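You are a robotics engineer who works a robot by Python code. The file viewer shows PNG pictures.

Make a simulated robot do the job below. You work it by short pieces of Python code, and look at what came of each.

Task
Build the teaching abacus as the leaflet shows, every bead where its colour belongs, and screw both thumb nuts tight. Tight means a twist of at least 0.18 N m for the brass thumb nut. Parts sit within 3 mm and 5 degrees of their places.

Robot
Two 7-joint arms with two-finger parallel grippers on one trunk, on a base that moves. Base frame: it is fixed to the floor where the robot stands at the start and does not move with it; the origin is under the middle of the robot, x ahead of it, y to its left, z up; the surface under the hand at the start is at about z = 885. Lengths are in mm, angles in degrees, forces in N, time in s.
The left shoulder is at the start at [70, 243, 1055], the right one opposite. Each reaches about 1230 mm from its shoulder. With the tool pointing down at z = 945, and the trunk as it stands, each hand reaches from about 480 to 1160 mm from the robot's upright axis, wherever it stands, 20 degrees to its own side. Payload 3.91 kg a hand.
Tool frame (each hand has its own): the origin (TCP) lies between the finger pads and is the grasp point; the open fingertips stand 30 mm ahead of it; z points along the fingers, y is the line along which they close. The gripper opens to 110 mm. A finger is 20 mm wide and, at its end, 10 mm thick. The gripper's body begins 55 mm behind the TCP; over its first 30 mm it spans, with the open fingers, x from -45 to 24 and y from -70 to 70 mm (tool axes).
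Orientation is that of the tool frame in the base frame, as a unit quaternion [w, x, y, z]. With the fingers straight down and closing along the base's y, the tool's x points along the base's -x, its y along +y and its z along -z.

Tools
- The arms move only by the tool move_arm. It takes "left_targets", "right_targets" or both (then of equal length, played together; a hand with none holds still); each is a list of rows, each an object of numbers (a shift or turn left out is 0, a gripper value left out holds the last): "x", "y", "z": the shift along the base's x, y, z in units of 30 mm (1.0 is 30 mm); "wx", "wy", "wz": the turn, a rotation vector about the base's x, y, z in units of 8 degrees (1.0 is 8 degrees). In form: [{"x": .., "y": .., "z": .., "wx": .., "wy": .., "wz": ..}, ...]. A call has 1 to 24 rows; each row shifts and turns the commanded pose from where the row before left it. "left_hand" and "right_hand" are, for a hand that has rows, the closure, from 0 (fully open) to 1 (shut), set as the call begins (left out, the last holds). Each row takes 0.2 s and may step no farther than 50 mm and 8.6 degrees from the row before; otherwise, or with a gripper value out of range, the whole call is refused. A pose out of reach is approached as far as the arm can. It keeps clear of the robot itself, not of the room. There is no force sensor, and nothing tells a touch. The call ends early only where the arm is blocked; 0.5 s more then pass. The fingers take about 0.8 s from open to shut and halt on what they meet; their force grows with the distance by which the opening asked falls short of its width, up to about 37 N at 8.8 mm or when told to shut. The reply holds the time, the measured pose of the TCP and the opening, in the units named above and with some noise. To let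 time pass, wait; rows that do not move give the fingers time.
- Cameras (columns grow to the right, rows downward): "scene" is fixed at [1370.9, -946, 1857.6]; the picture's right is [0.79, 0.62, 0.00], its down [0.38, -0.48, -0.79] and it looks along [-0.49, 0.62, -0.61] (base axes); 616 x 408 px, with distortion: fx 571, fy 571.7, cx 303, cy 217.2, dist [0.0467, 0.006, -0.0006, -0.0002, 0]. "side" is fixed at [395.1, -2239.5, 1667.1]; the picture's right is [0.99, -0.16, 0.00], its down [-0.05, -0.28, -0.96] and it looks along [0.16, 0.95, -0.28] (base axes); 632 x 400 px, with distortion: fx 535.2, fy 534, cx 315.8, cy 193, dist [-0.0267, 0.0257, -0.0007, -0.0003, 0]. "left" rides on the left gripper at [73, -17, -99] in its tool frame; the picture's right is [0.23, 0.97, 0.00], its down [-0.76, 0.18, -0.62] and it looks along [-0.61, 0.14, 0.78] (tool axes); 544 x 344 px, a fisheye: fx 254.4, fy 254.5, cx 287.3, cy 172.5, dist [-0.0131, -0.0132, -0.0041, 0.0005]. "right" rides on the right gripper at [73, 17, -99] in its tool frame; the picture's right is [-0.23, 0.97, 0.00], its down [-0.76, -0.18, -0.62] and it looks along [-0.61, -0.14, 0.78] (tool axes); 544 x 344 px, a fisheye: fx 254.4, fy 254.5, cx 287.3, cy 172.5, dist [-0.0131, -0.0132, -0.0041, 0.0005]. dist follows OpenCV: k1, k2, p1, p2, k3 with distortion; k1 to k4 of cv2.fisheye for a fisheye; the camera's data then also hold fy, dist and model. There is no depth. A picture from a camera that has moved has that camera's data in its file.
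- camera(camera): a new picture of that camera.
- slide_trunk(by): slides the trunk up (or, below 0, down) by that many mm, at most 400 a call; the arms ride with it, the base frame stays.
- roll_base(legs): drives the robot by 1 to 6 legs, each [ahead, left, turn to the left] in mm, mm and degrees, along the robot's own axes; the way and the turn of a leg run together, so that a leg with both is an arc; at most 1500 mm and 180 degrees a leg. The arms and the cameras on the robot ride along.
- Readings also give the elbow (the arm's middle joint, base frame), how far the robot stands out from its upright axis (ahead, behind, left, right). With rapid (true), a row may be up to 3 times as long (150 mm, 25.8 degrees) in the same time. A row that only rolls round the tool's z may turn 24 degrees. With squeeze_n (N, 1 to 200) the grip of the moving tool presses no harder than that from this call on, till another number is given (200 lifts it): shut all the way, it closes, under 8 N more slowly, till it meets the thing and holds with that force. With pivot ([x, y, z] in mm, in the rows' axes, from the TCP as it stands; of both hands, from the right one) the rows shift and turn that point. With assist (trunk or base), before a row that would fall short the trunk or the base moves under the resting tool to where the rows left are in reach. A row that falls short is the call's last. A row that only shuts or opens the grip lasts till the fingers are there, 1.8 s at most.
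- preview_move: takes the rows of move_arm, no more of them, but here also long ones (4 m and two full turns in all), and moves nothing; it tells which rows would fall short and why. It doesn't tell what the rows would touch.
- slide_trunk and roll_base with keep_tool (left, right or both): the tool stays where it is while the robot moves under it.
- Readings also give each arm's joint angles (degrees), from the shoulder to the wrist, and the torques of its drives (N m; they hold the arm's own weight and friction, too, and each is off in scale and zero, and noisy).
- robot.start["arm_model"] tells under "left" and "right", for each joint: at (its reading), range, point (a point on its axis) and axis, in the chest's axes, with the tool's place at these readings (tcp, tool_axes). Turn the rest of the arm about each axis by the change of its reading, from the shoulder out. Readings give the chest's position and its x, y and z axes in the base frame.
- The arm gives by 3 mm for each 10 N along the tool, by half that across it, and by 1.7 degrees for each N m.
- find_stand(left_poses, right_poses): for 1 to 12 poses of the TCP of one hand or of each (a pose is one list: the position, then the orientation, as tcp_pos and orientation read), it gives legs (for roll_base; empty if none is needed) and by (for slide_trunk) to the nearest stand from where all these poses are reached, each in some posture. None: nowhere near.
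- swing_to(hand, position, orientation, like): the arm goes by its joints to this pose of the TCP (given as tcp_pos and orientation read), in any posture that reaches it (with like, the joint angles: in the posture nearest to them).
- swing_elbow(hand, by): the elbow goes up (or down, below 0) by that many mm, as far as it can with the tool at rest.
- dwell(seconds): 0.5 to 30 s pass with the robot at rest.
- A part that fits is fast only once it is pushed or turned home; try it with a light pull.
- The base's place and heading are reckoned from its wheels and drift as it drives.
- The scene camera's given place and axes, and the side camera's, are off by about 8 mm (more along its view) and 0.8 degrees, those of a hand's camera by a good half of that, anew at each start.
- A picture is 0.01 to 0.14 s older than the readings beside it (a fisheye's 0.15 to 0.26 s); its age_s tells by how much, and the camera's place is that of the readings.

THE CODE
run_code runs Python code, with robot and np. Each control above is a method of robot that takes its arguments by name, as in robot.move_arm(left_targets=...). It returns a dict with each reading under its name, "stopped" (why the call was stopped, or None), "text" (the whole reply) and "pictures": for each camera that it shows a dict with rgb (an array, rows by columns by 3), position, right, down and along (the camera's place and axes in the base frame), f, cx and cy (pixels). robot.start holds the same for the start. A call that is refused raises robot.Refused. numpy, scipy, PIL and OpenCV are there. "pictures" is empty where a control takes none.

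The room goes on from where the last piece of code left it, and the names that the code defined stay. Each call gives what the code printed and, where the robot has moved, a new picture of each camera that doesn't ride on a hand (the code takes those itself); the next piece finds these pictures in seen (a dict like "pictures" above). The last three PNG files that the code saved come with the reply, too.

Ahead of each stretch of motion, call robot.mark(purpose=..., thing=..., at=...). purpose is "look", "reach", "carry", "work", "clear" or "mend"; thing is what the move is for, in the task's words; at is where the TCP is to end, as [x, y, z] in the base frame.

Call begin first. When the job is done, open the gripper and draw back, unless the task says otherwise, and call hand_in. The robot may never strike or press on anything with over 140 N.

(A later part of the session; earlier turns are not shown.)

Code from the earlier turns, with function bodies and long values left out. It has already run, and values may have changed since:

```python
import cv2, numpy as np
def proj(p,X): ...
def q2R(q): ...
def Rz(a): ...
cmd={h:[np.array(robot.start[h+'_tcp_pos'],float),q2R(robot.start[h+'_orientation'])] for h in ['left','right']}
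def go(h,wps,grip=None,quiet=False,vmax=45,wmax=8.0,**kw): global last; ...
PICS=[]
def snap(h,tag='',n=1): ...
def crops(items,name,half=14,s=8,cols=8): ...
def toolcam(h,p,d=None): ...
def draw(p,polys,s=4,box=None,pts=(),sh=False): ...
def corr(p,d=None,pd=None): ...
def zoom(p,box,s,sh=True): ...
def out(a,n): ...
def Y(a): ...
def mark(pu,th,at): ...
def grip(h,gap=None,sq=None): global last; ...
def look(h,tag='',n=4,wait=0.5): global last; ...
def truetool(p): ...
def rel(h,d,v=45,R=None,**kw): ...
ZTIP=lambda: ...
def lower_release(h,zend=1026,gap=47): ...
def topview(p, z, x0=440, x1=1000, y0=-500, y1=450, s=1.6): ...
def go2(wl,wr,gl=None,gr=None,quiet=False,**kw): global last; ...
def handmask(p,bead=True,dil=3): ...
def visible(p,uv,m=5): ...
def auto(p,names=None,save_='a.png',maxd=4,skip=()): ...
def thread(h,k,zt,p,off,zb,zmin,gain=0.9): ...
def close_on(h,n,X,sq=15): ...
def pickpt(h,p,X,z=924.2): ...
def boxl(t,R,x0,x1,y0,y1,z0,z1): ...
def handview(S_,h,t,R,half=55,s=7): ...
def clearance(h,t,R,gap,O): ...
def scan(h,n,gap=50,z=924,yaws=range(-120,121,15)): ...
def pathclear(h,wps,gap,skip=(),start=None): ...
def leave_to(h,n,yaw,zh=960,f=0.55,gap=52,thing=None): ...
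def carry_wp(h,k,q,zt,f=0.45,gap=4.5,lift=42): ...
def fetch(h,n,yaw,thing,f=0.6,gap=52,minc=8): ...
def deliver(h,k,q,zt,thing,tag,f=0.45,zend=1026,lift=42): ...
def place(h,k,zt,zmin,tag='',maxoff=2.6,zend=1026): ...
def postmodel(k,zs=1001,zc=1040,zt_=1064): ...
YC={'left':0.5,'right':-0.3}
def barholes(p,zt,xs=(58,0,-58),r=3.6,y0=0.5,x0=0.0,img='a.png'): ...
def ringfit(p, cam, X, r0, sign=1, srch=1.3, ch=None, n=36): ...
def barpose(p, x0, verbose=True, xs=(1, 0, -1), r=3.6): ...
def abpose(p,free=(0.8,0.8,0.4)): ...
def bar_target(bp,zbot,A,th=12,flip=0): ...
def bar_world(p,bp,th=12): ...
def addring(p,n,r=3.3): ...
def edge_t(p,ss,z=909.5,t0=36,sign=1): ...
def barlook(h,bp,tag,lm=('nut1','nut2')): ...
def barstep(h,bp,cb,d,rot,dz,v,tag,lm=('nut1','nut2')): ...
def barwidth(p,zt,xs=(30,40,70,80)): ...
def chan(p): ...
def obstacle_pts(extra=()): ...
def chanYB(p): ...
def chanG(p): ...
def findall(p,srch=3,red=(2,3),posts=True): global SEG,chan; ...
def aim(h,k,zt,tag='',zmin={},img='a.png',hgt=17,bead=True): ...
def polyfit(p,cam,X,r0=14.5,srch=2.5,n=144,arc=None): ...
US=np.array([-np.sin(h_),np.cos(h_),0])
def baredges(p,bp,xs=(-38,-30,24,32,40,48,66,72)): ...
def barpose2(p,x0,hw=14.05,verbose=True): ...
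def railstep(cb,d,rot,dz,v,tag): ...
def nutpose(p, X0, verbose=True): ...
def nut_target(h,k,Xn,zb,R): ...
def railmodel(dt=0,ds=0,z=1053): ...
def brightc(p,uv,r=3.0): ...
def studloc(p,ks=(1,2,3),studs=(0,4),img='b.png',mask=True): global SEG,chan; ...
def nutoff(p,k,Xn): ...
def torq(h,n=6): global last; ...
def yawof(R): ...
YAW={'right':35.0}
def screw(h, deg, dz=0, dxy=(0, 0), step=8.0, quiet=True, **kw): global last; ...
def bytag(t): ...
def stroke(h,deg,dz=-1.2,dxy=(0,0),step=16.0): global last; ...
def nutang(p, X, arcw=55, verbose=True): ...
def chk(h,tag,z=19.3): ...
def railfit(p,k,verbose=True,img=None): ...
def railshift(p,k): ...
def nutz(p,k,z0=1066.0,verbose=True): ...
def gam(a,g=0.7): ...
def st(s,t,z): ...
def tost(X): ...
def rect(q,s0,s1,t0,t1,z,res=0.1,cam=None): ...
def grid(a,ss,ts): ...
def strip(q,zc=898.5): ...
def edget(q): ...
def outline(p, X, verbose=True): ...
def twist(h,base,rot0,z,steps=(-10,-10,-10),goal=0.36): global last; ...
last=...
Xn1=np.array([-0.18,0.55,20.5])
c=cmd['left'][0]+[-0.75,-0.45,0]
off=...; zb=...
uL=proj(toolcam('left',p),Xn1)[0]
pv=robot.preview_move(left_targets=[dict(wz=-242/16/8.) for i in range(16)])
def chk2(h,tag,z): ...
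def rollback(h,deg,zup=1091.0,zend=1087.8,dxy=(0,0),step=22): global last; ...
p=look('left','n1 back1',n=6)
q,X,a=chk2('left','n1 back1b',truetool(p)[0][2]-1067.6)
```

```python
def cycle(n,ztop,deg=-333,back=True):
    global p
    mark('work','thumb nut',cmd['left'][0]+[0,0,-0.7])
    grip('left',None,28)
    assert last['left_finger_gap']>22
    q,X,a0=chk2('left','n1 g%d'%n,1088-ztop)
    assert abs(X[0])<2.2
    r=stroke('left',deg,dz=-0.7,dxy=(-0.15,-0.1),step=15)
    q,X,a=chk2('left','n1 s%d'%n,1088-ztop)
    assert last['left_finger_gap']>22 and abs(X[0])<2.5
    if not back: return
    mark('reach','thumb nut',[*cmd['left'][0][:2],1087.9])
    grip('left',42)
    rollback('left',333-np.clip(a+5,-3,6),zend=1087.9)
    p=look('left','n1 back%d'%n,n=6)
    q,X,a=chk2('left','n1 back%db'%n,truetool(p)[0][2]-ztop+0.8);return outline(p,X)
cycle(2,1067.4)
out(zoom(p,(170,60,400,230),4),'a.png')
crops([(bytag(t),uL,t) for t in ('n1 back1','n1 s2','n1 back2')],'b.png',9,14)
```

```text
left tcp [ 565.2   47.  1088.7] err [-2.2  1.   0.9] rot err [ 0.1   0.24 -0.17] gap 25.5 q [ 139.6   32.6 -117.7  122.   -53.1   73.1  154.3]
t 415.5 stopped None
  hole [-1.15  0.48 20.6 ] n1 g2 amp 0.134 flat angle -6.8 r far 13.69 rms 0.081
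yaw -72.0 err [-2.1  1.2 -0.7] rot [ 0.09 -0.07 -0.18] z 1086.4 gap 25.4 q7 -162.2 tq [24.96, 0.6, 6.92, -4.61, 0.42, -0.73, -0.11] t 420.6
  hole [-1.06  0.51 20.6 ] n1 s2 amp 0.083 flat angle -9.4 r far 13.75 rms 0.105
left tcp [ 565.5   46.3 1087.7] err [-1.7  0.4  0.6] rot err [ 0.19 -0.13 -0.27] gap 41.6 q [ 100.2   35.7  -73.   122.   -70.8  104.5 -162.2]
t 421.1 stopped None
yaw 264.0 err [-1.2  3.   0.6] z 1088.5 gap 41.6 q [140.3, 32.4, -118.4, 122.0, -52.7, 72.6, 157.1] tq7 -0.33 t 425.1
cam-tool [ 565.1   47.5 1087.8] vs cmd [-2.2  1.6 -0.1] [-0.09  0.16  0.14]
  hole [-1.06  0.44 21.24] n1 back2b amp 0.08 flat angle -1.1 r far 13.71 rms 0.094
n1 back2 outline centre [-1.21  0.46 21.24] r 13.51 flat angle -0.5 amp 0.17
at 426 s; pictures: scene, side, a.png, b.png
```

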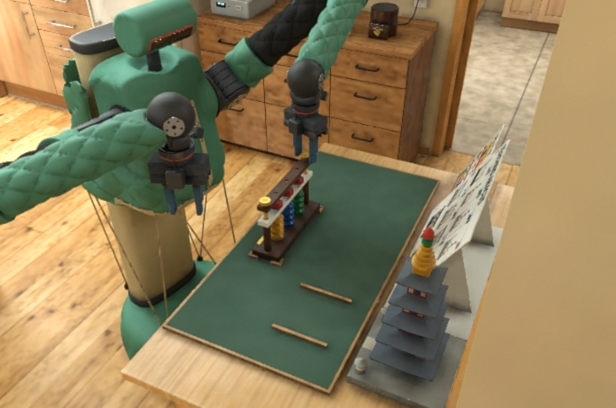

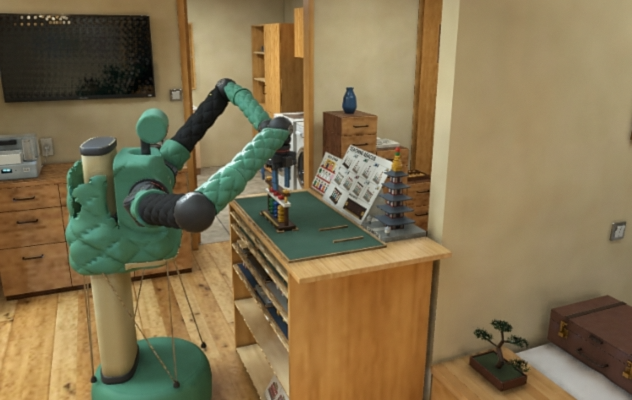

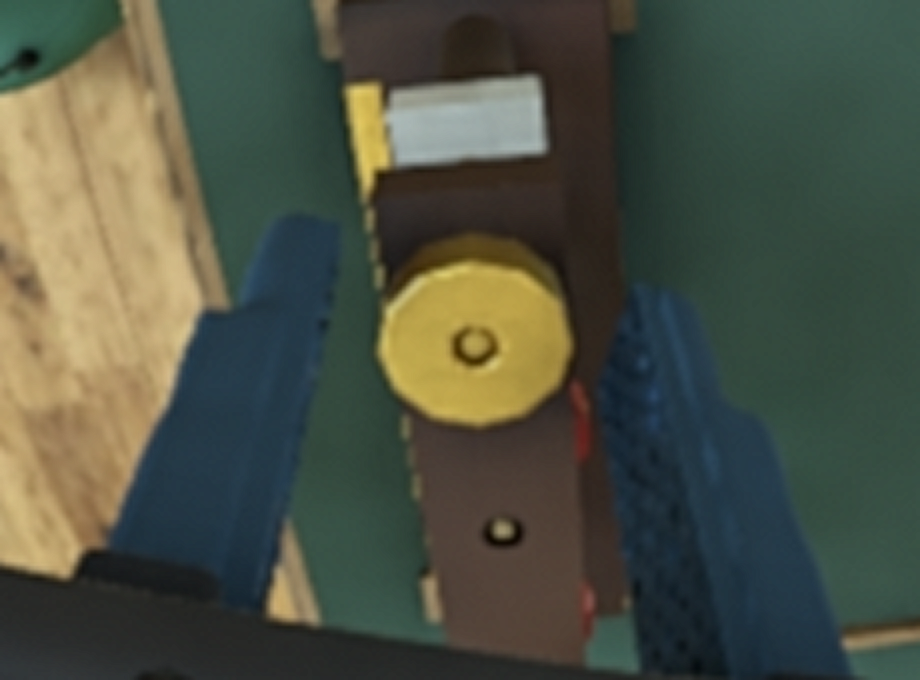

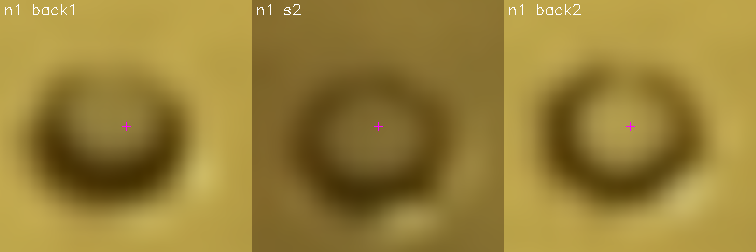

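```python
def cycle(n,ztop,X0,deg=-334,back=True):
    global p
    d=cmd['left'][1].apply([X0[0],X0[1]-0.5,0])*0.7
    mark('work','thumb nut',cmd['left'][0]+d+[0,0,-0.7])
    go('left',[(cmd['left'][0]+d,None)],grip=1.0,squeeze_n=28)
    assert last['left_finger_gap']>22 and last['left_finger_gap']<28
    q,X,a0=chk2('left','n1 g%d'%n,1088-ztop)
    assert abs(X[0])<2.2
    if deg is None: return a0
    r=stroke('left',deg,dz=-0.7,step=15)
    q,X,a=chk2('left','n1 s%d'%n,1088-ztop)
    assert last['left_finger_gap']>22 and abs(X[0])<2.5
    if not back: return
    mark('reach','thumb nut',[*cmd['left'][0][:2],1088.0])
    grip('left',42)
    rollback('left',min(330-np.clip(a,-6,6),268-YAW['left']),zend=1088.0)
    p=look('left','n1 back%d'%n,n=6)
    q,X,a=chk2('left','n1 back%db'%n,truetool(p)[0][2]-ztop+0.8);return outline(p,X)
Xo,ao=cycle(3,1066.6,[-1.15,0.45],deg=-336)
out(zoom(p,(170,60,400,230),4),'a.png')
crops([(bytag(t),uL,t) for t in ('n1 back2','n1 s3','n1 back3')],'b.png',9,14)
```

```text
left tcp [ 565.    46.9 1087.9] err [-2.1  1.8  0. ] rot err [-0.16  0.01  0.16] gap 25.1 q [ 140.4   32.3 -118.3  122.   -52.7   72.4  157.2]
t 426.8 stopped None
  hole [ 0.75  0.34 21.4 ] n1 g3 amp 0.262 flat angle -1.6 r far 13.65 rms 0.127
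yaw -72.0 err [-3.6  1.9 -0.1] rot [-0.13 -0.19 -0.02] z 1087.1 gap 24.6 q7 -162.1 tq [24.99, -2.5, 6.49, -5.48, 0.31, -1.24, -0.26] t 431.8
  hole [-0.48  0.46 21.4 ] n1 s3 amp 0.174 flat angle 3.7 r far 13.5 rms 0.163
left tcp [ 563.3   46.5 1087.4] err [-3.8  1.4  0.2] rot err [-0.13 -0.19 -0.18] gap 42.3 q [  99.8   35.7  -73.   122.3  -71.2  104.3 -162.1]
t 432.7 stopped None
yaw 254.3 err [-1.7  0.6  1. ] z 1089.0 gap 42.3 q [139.3, 32.7, -117.1, 121.9, -53.4, 73.4, 148.4] tq7 -0.24 t 436.7
cam-tool [ 564.7   45.5 1088.6] vs cmd [-2.4  0.4  0.6] [-0.06  0.08  0.09]
  hole [-0.01  0.05 22.78] n1 back3b amp 0.162 flat angle 1.2 r far 13.53 rms 0.083
n1 back3 outline centre [-0.01  0.13 22.78] r 13.53 flat angle 2.0 amp 0.16
at 437 s; pictures: scene, side, a.png, b.png
```

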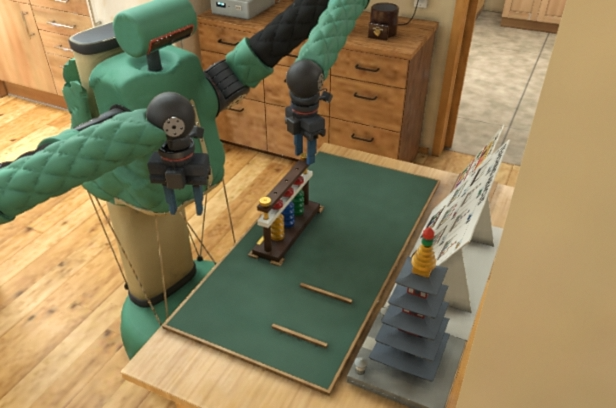

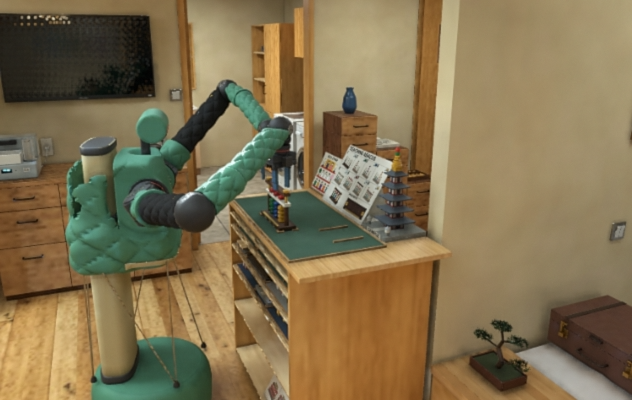

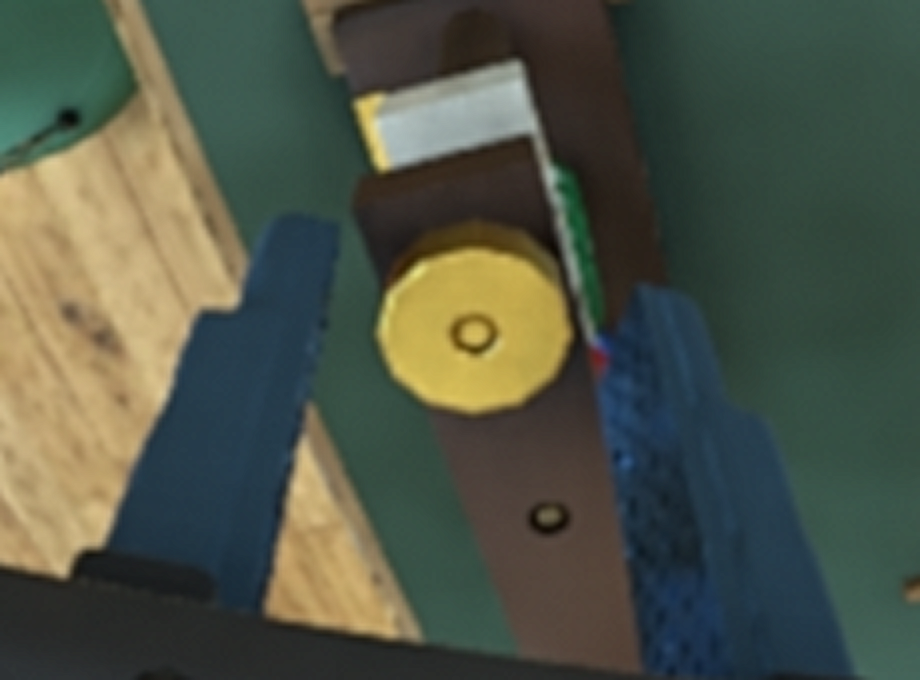

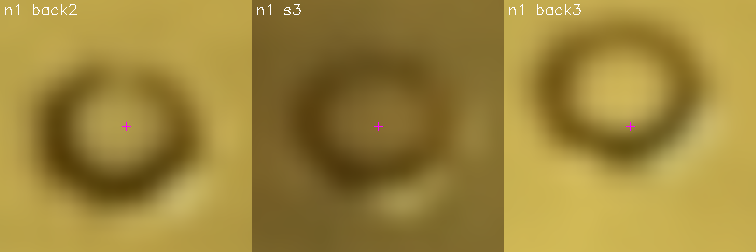

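```python
Xo,ao=cycle(4,1065.8,[0,0.1],deg=-328)
out(zoom(p,(170,60,400,230),4),'a.png')
crops([(bytag(t),uL+[0,-2],t) for t in ('n1 back3','n1 s4','n1 back4')],'b.png',9,14)
```

```text
left tcp [ 564.7   46.8 1088.2] err [-2.1  1.6  0.2] rot err [-0.05  0.25  0.07] gap 25.2 q [ 139.2   32.7 -117.1  122.   -53.5   73.4  148.3]
t 438.7 stopped None
  hole [-0.55  0.4  22.2 ] n1 g4 amp 0.137 flat angle 2.1 r far 13.52 rms 0.085
yaw -73.7 err [-1.1  1.  -0.2] rot [-0.14 -0.18 -0.08] z 1087.1 gap 24.2 q7 -163.8 tq [24.95, -0.79, 7.35, -3.23, 0.72, -0.67, -0.3] t 443.7
  hole [-0.11  0.44 22.2 ] n1 s4 amp 0.088 flat angle -9.7 r far 13.41 rms 0.101
left tcp [ 565.2   46.2 1087.4] err [-1.6  1.   0.1] rot err [ 0.02 -0.16 -0.08] gap 42.4 q [ 100.2   35.7  -73.1  122.2  -70.9  104.3 -163.8]
t 444.4 stopped None
yaw 262.3 err [-0.9 -0.4  0.1] z 1088.1 gap 42.4 q [140.6, 32.0, -118.8, 122.0, -52.5, 72.1, 155.3] tq7 -0.28 t 448.4
cam-tool [ 564.9   45.  1087.9] vs cmd [-1.9 -0.2 -0.1] [-0.11  0.12 -0.14]
  hole [ 0.14  0.44 22.89] n1 back4b amp 0.161 flat angle 0.2 r far 13.27 rms 0.068
n1 back4 outline centre [ 0.3   0.42 22.89] r 13.46 flat angle -0.9 amp 0.14
at 449 s; pictures: scene, side, a.png, b.png
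```

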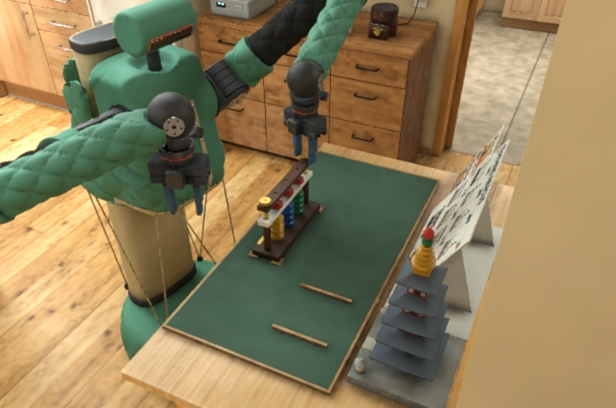

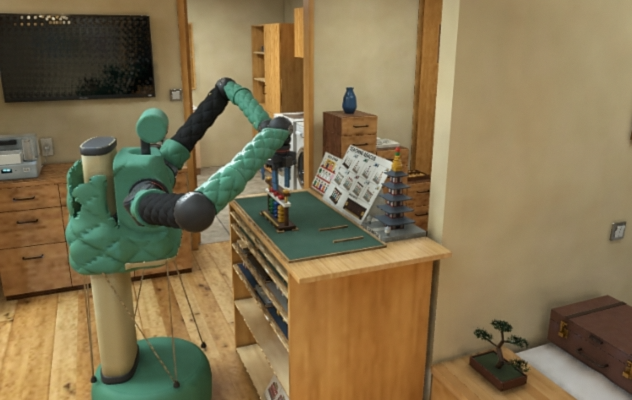

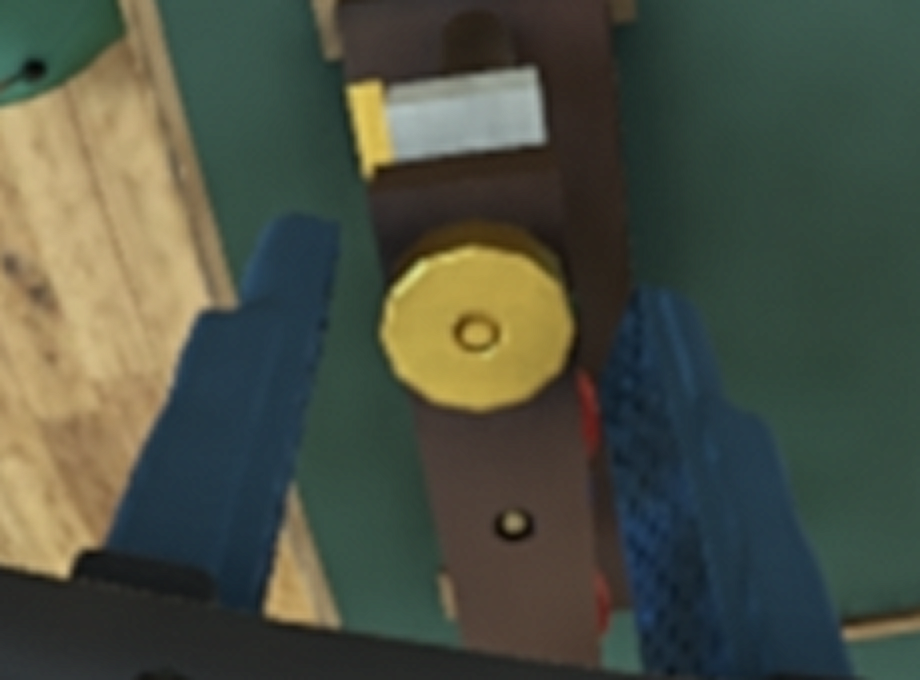

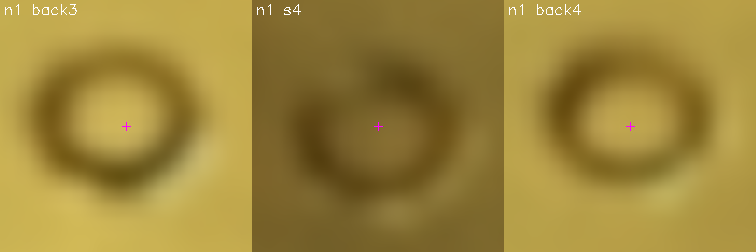

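```python
mark('work','thumb nut',cmd['left'][0]+[0,0,-0.6])
grip('left',None,37)
assert 21<last['left_finger_gap']<28
q,X,a0=chk2('left','n1 g5',22.8)
BASE=-0.28
def rotlag(r,h='left'): return float(np.degrees((q2R(r[h+'_orientation'])*cmd[h][1].inv()).as_rotvec())[2])
for i,deg in enumerate((-105,-40,-40,-25,-25,-25,-25)):
    r=stroke('left',deg,dz=-0.3 if i==0 else -0.05,step=12)
    q,X,a=chk2('left','n1 f%d'%i,22.8)
    tw=BASE-r['left_joint torques'][6];print('   twist',round(tw,2),'lag',round(rotlag(r),2))
    if r['stopped'] or tw>0.2 or rotlag(r)>0.45 or abs(X[0])>1.8 or r['left_finger_gap']<21: break
crops([(q_,uL,q_['tag']) for q_ in PICS[-min(i+2,5):]],'b.png',32,4)
```

```text
left tcp [ 565.4   45.2 1088.1] err [-1.4  0.   0.1] rot err [ 0.09  0.08 -0.2 ] gap 25.8 q [ 140.6   32.  -118.8  122.   -52.5   72.2  155.2]
t 449.9 stopped None
  hole [-0.55  0.45 22.8 ] n1 g5 amp 0.143 flat angle -0.4 r far 13.26 rms 0.111
yaw 157.3 err [-2.   1.7 -0.1] rot [ 0.11 -0.02 -0.18] z 1087.6 gap 25.8 q7 58.5 tq [22.0, -4.67, 7.03, -7.7, 0.51, -1.38, -0.24] t 452.5
  hole [-0.89  0.62 22.8 ] n1 f0 amp 0.204 flat angle -0.4 r far 13.69 rms 0.139
   twist -0.04 lag -0.18
yaw 117.3 err [-1.6  1.8 -0.2] rot [ 0.31  0.08 -0.01] z 1087.5 gap 25.8 q7 20.5 tq [21.86, -6.44, 6.97, -6.72, 0.71, -2.13, -0.08] t 453.6
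  hole [-0.76  0.76 22.8 ] n1 f1 amp 0.093 flat angle 1.5 r far 12.95 rms 0.091
   twist -0.2 lag -0.01
yaw 77.3 err [-1.4  1.5 -1.5] rot [ 0.23 -0.11  0.16] z 1086.1 gap 25.8 q7 -17.4 tq [22.91, -4.55, 6.92, -5.49, 1.04, -1.21, -0.13] t 454.7
  hole [-1.23  0.95 22.8 ] n1 f2 amp 0.203 flat angle -0.1 r far 12.49 rms 0.133
   twist -0.15 lag 0.16
yaw 52.3 err [-1.5  1.4 -1.5] rot [ 0.1  -0.21 -0.13] z 1086.1 gap 25.8 q7 -41.7 tq [23.36, -4.0, 7.79, -3.8, 1.18, -0.99, -0.3] t 455.6
  hole [-0.59  0.65 22.8 ] n1 f3 amp 0.123 flat angle 0.4 r far 13.13 rms 0.079
   twist 0.02 lag -0.13
yaw 27.3 err [-1.6  1.6  1.3] rot [ 0.19 -0.31 -0.16] z 1088.8 gap 25.0 q7 -65.7 tq [24.22, -3.46, 7.4, -4.63, 0.61, -1.05, -0.4] t 456.6
  hole [-0.62  0.66 22.8 ] n1 f4 amp 0.126 flat angle -11.7 r far 13.25 rms 0.068
   twist 0.12 lag -0.16
yaw 2.3 err [ 0.3  1.2 -0.9] rot [0.11 0.12 0.64] z 1086.6 gap 24.1 q7 -89.3 tq [24.33, -2.32, 7.92, -4.64, 0.77, -0.84, -0.67] t 457.8
  hole [-1.32  0.73 22.8 ] n1 f5 amp 0.083 flat angle 9.3 r far 13.27 rms 0.09
   twist 0.39 lag 0.64
at 458 s; pictures: scene, side, b.png
```

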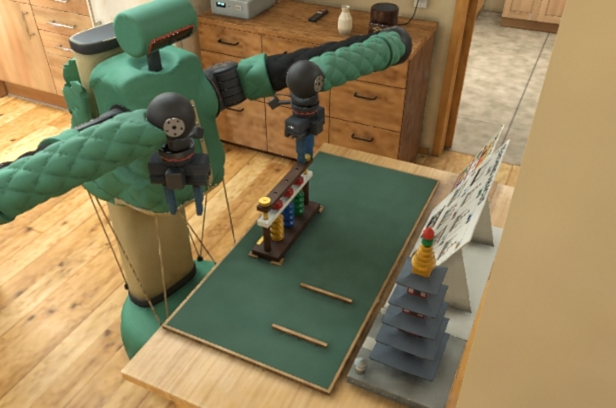

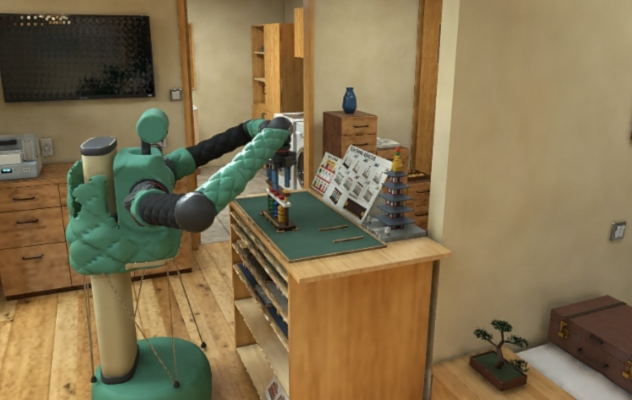

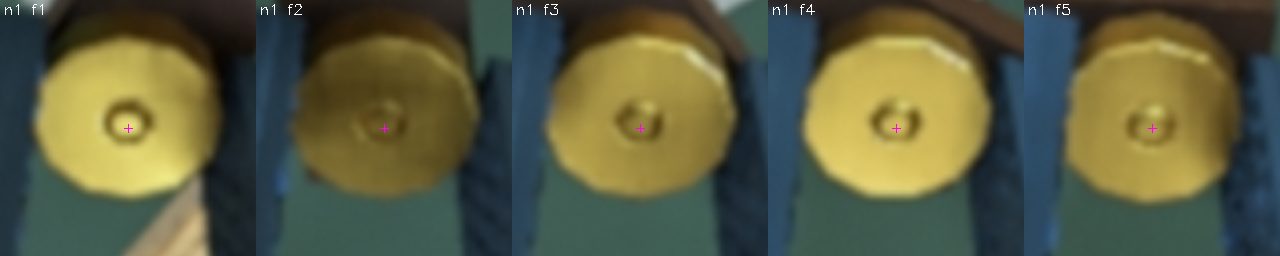

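```python
mark('work','thumb nut',cmd['left'][0])
r=screw('left',-10,step=5)
tq=[r['left_joint torques'][6]];lg=[rotlag(r)]
q,X,a=chk2('left','n1 f6',22.8)
last=robot.dwell(seconds=0.5);tq.append(last['left_joint torques'][6]);lg.append(rotlag(last))
q2,X,a=chk2('left','n1 f7',22.8)
print('twist',np.round(BASE-np.array(tq),2),'lag',np.round(lg,2))
crops([(bytag(t),uL,t) for t in('n1 f4','n1 f5','n1 f6','n1 f7')],'b.png',32,5)
out(zoom(q2,(100,0,500,260),3),'a.png')
```

```text
yaw -7.7 err [-0.   1.2 -0.8] rot [ 0.11 -0.01  1.24] z 1086.7 gap 24.0 q7 -98.4 tq [23.03, -5.42, 9.34, -5.46, 0.91, -1.64, -0.72] t 458.5
  hole [-1.57  0.76 22.8 ] n1 f6 amp 0.206 flat angle 7.3 r far 13.27 rms 0.107
  hole [-1.58  0.73 22.8 ] n1 f7 amp 0.193 flat angle 5.2 r far 13.43 rms 0.113
twist [0.44 0.29] lag [1.24 0.78]
at 459 s; pictures: scene, side, b.png, a.png
```

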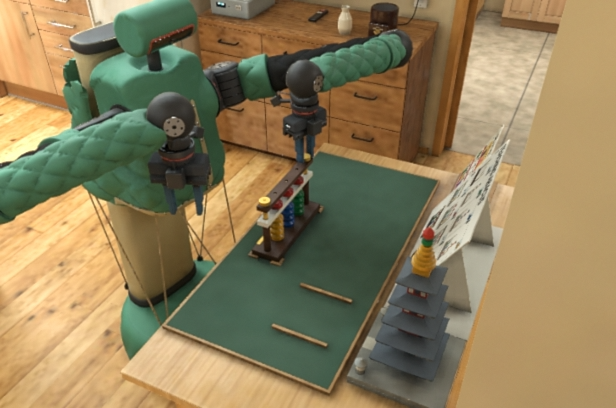

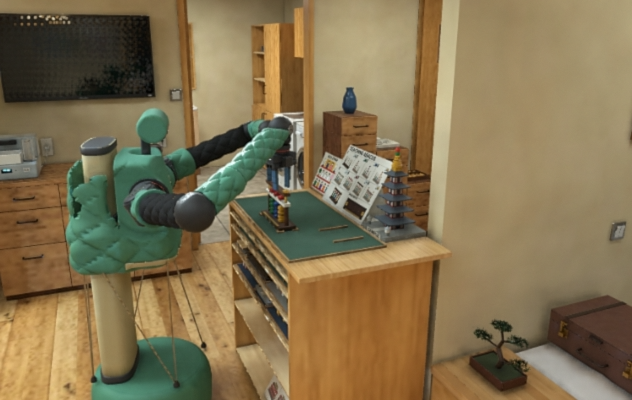

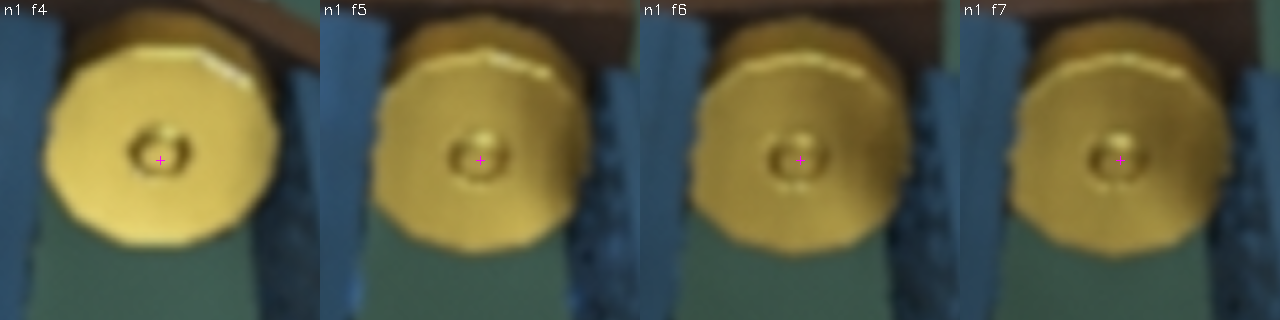

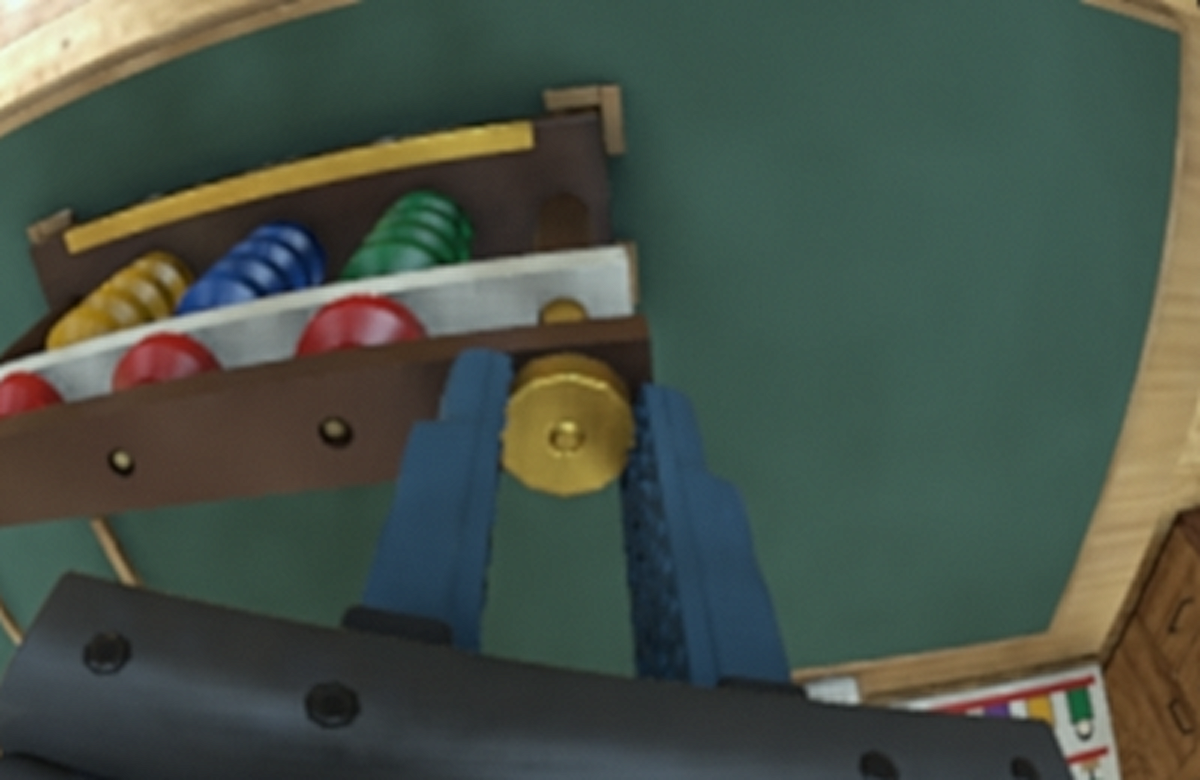

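```python
c0=cmd['left'][0].copy()
mark('clear','thumb nut',c0+[0,0,60]+US*25)
grip('left',44)
go('left',[(c0+[0,0,14],None,7),(c0+[0,0,60]+US*25,None)])
p=look('left','final L',n=8)
S3=snap('scene','final',16);D3=snap('side','final',16);pr_=look('right','final R',n=8,wait=0)
out(draw(corr(p),railmodel(),3,(40,0,440,220)),'a.png')
Sb=[x for x in PICS if x['cam']=='scene' and x['id']>116][0]
out(gam(np.hstack([zoom(Sb,(235,140,345,270),6),zoom(S3,(235,140,345,270),6)])),'c.png')
out(zoom(pr_,(0,0,544,344),2),'b.png')
```

```text
left tcp [ 564.9   44.3 1086.3] err [-1.9 -0.9 -1.2] rot err [ 0.45 -0.14 -0.02] gap 44.1 q [106.4  36.7 -80.2 122.1 -68.8  99.3 -99.5]
t 459.5 stopped None
left tcp [ 559.    70.3 1147.4] err [-2.2  0.8 -0.1] rot err [ 0.22 -0.13 -0.13] gap 44.1 q [ 109.7   38.6  -77.1  120.3  -63.9  103.2 -101.3]
t 460.8 stopped None
cam-tool [ 558.3   70.4 1146.7] vs cmd [-2.9  0.8 -0.8] [ 0.29 -0.17 -0.1 ]
cam-tool [ 576.8 -359.1 1159.2] vs cmd [-3.2  0.9 -0.8] [ 0.04 -0.17  0.07]
at 461 s; pictures: scene, side, a.png, c.png, b.png
```

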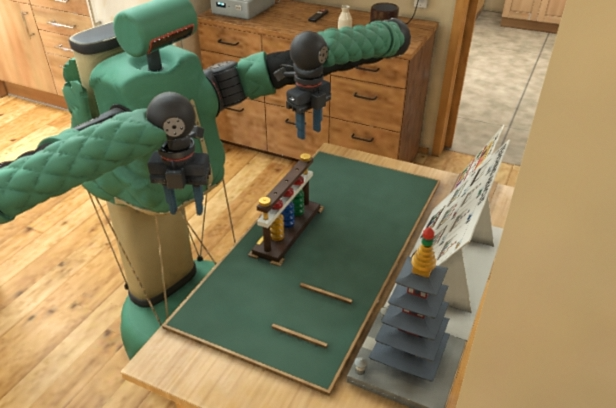

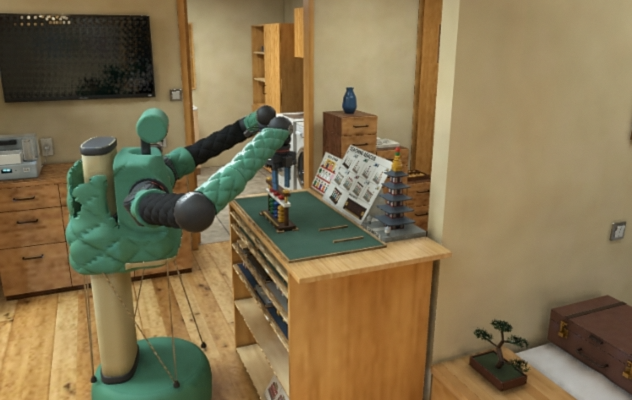

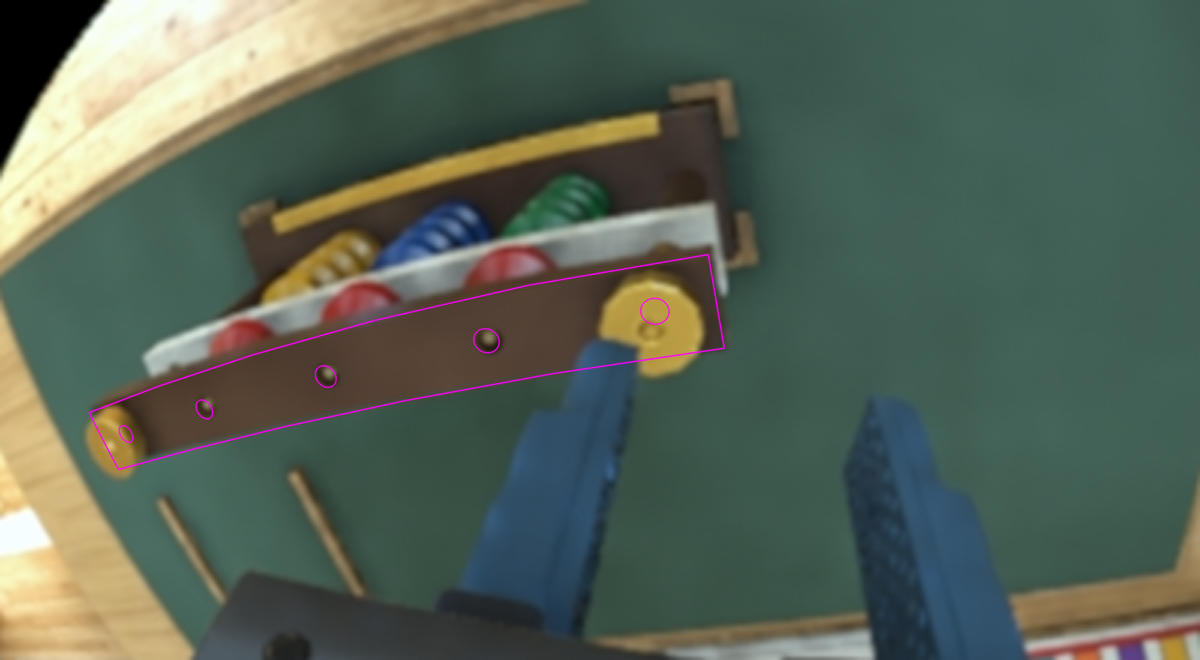

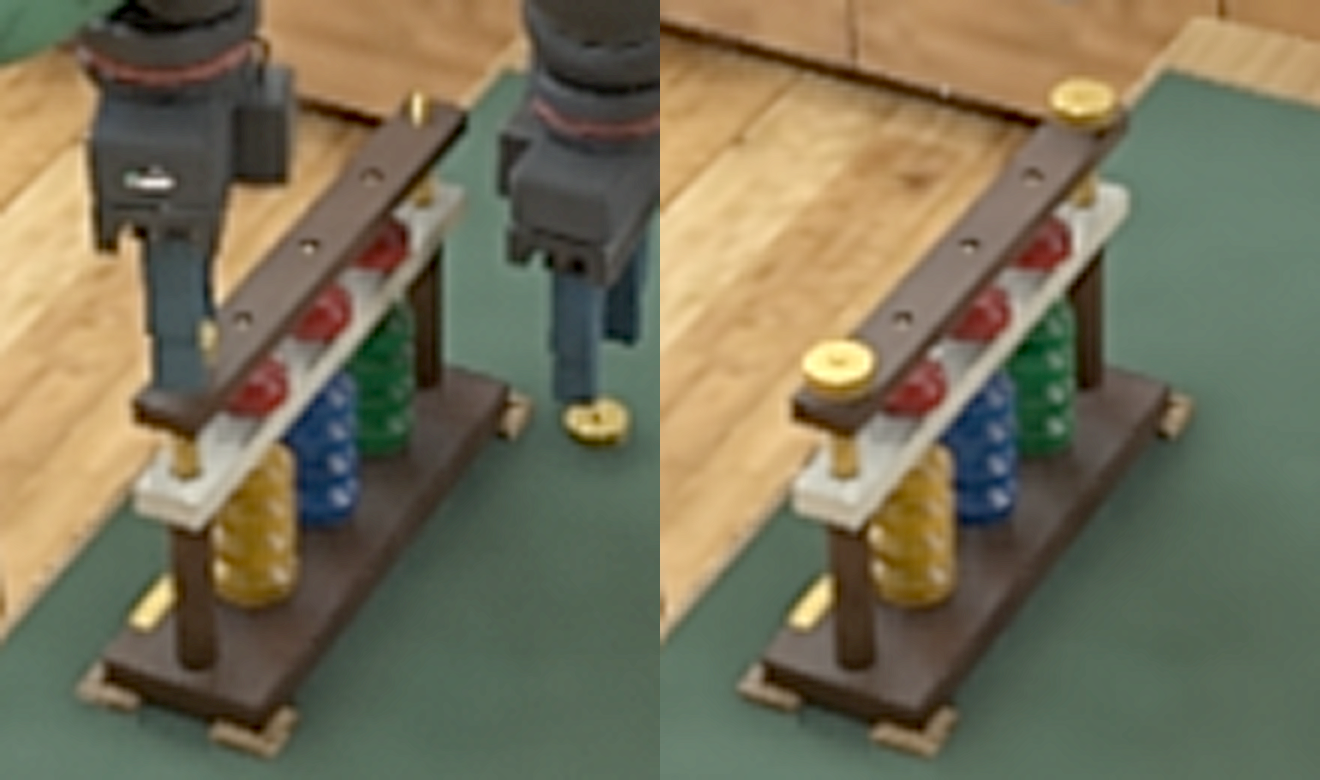

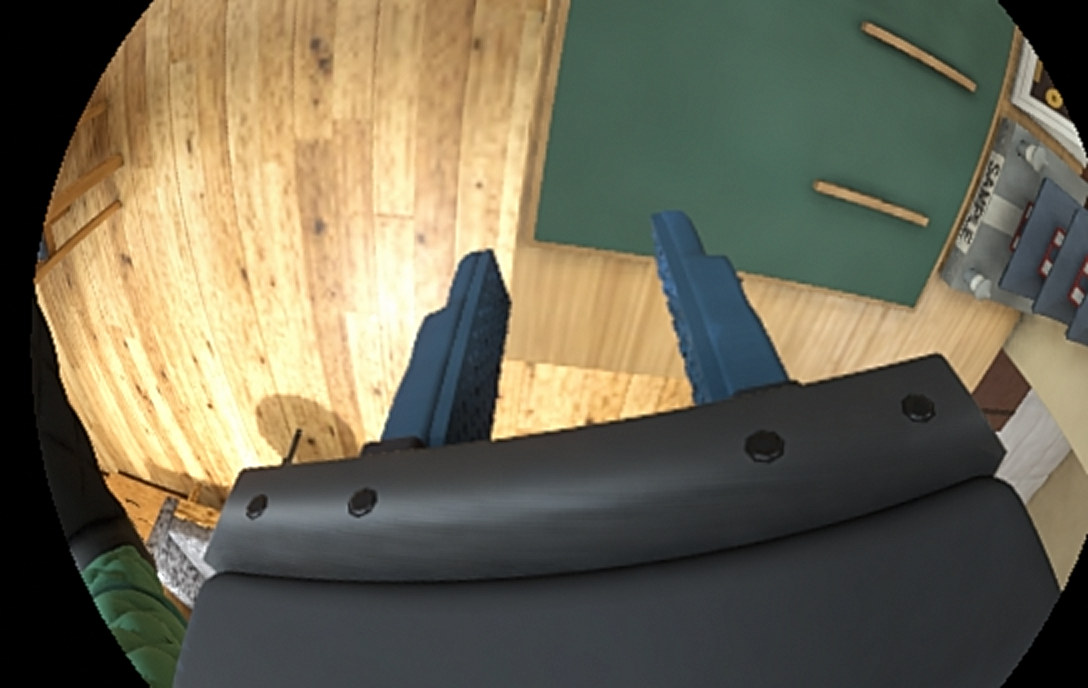

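```python
tg=np.array([545,230,1170.])
mark('clear','abacus',tg)
go2([(tg,Y(0))],[(cmd['right'][0],None)],gl=0.0,gr=0.0)
S4=snap('scene','end',12);D4=snap('side','end',12)
out(np.hstack([zoom(S4,(235,140,345,270),6),zoom(D4,(240,150,323,248),8)[:780]]),'a.png')
st0=robot.start['pictures']['scene']['rgb']
out(np.hstack([cv2.resize(st0[110:408,150:560],None,fx=1.7,fy=1.7,interpolation=cv2.INTER_CUBIC),cv2.resize(S4['rgb'][110:408,150:560],None,fx=1.7,fy=1.7,interpolation=cv2.INTER_CUBIC)]),'b.png')
```

```text
left tcp [ 543.1  232.6 1168.8] err [-1.9  2.6 -1.2] rot err [ 0.11 -0.11 -0.11] gap 109.7 q [ 114.8   56.8  -79.6  124.   -60.8  107.  -107.3]
right tcp [ 576.9 -358.5 1160.3] err [-3.1  1.5  0.3] rot err [0.21 0.15 0.08] gap 110.1 q [120.2  67.3 -89.  119.  -65.1 108.6 -69. ]
t 463.1 stopped None
at 463 s; pictures: scene, side, a.png, b.png
```

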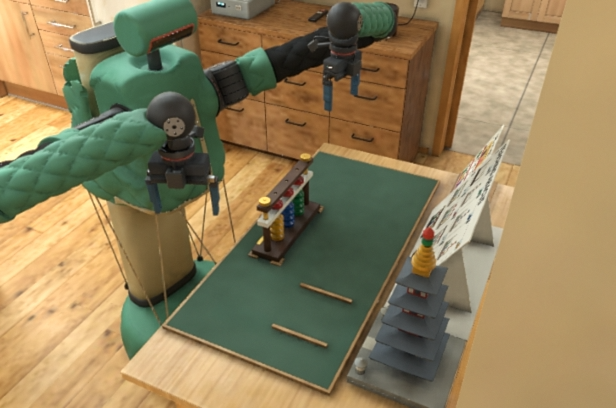

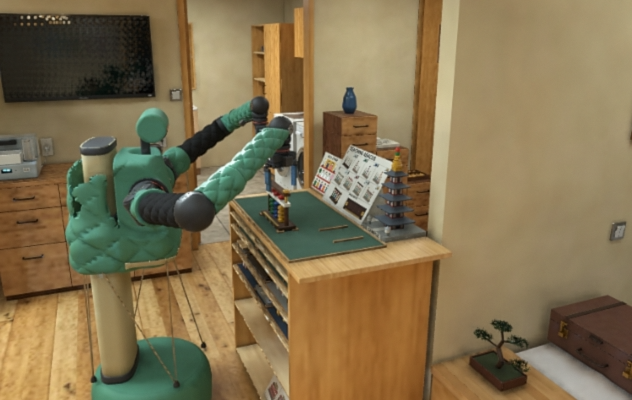

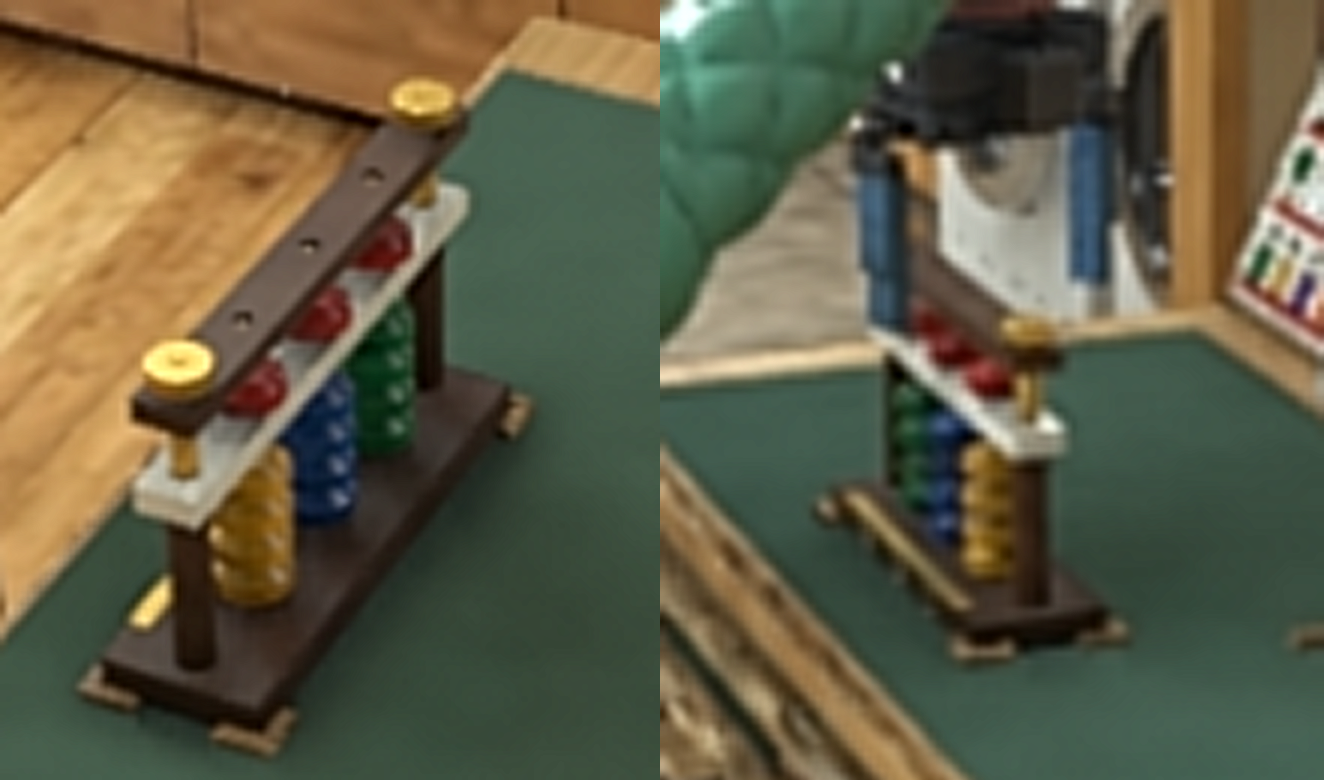

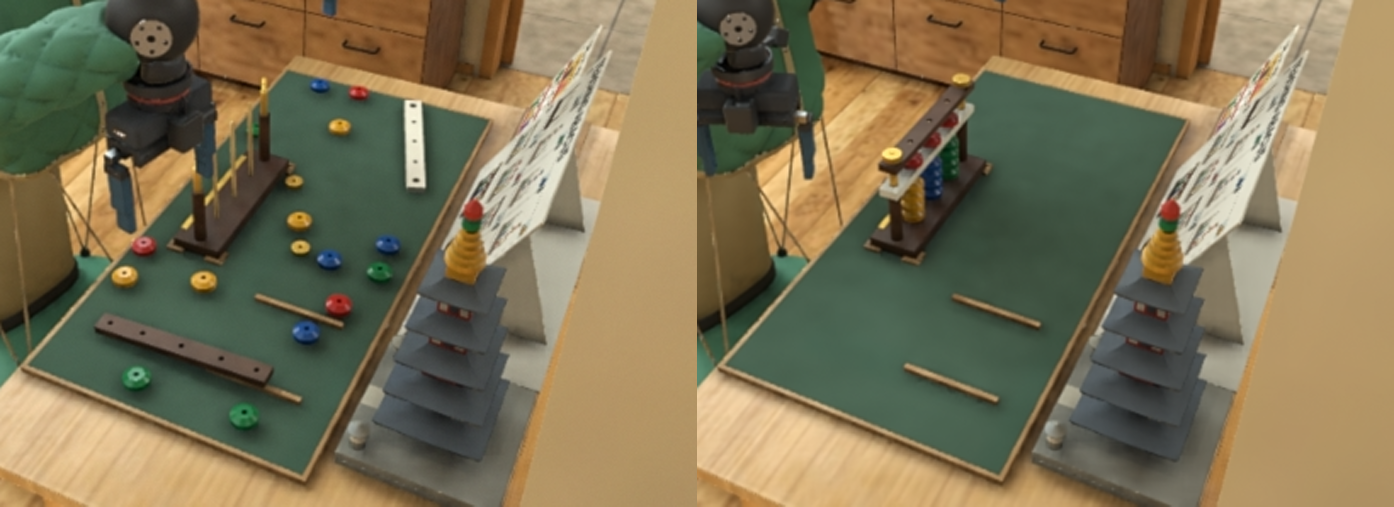

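Request:
hand_in()

```text
Handed in.
```

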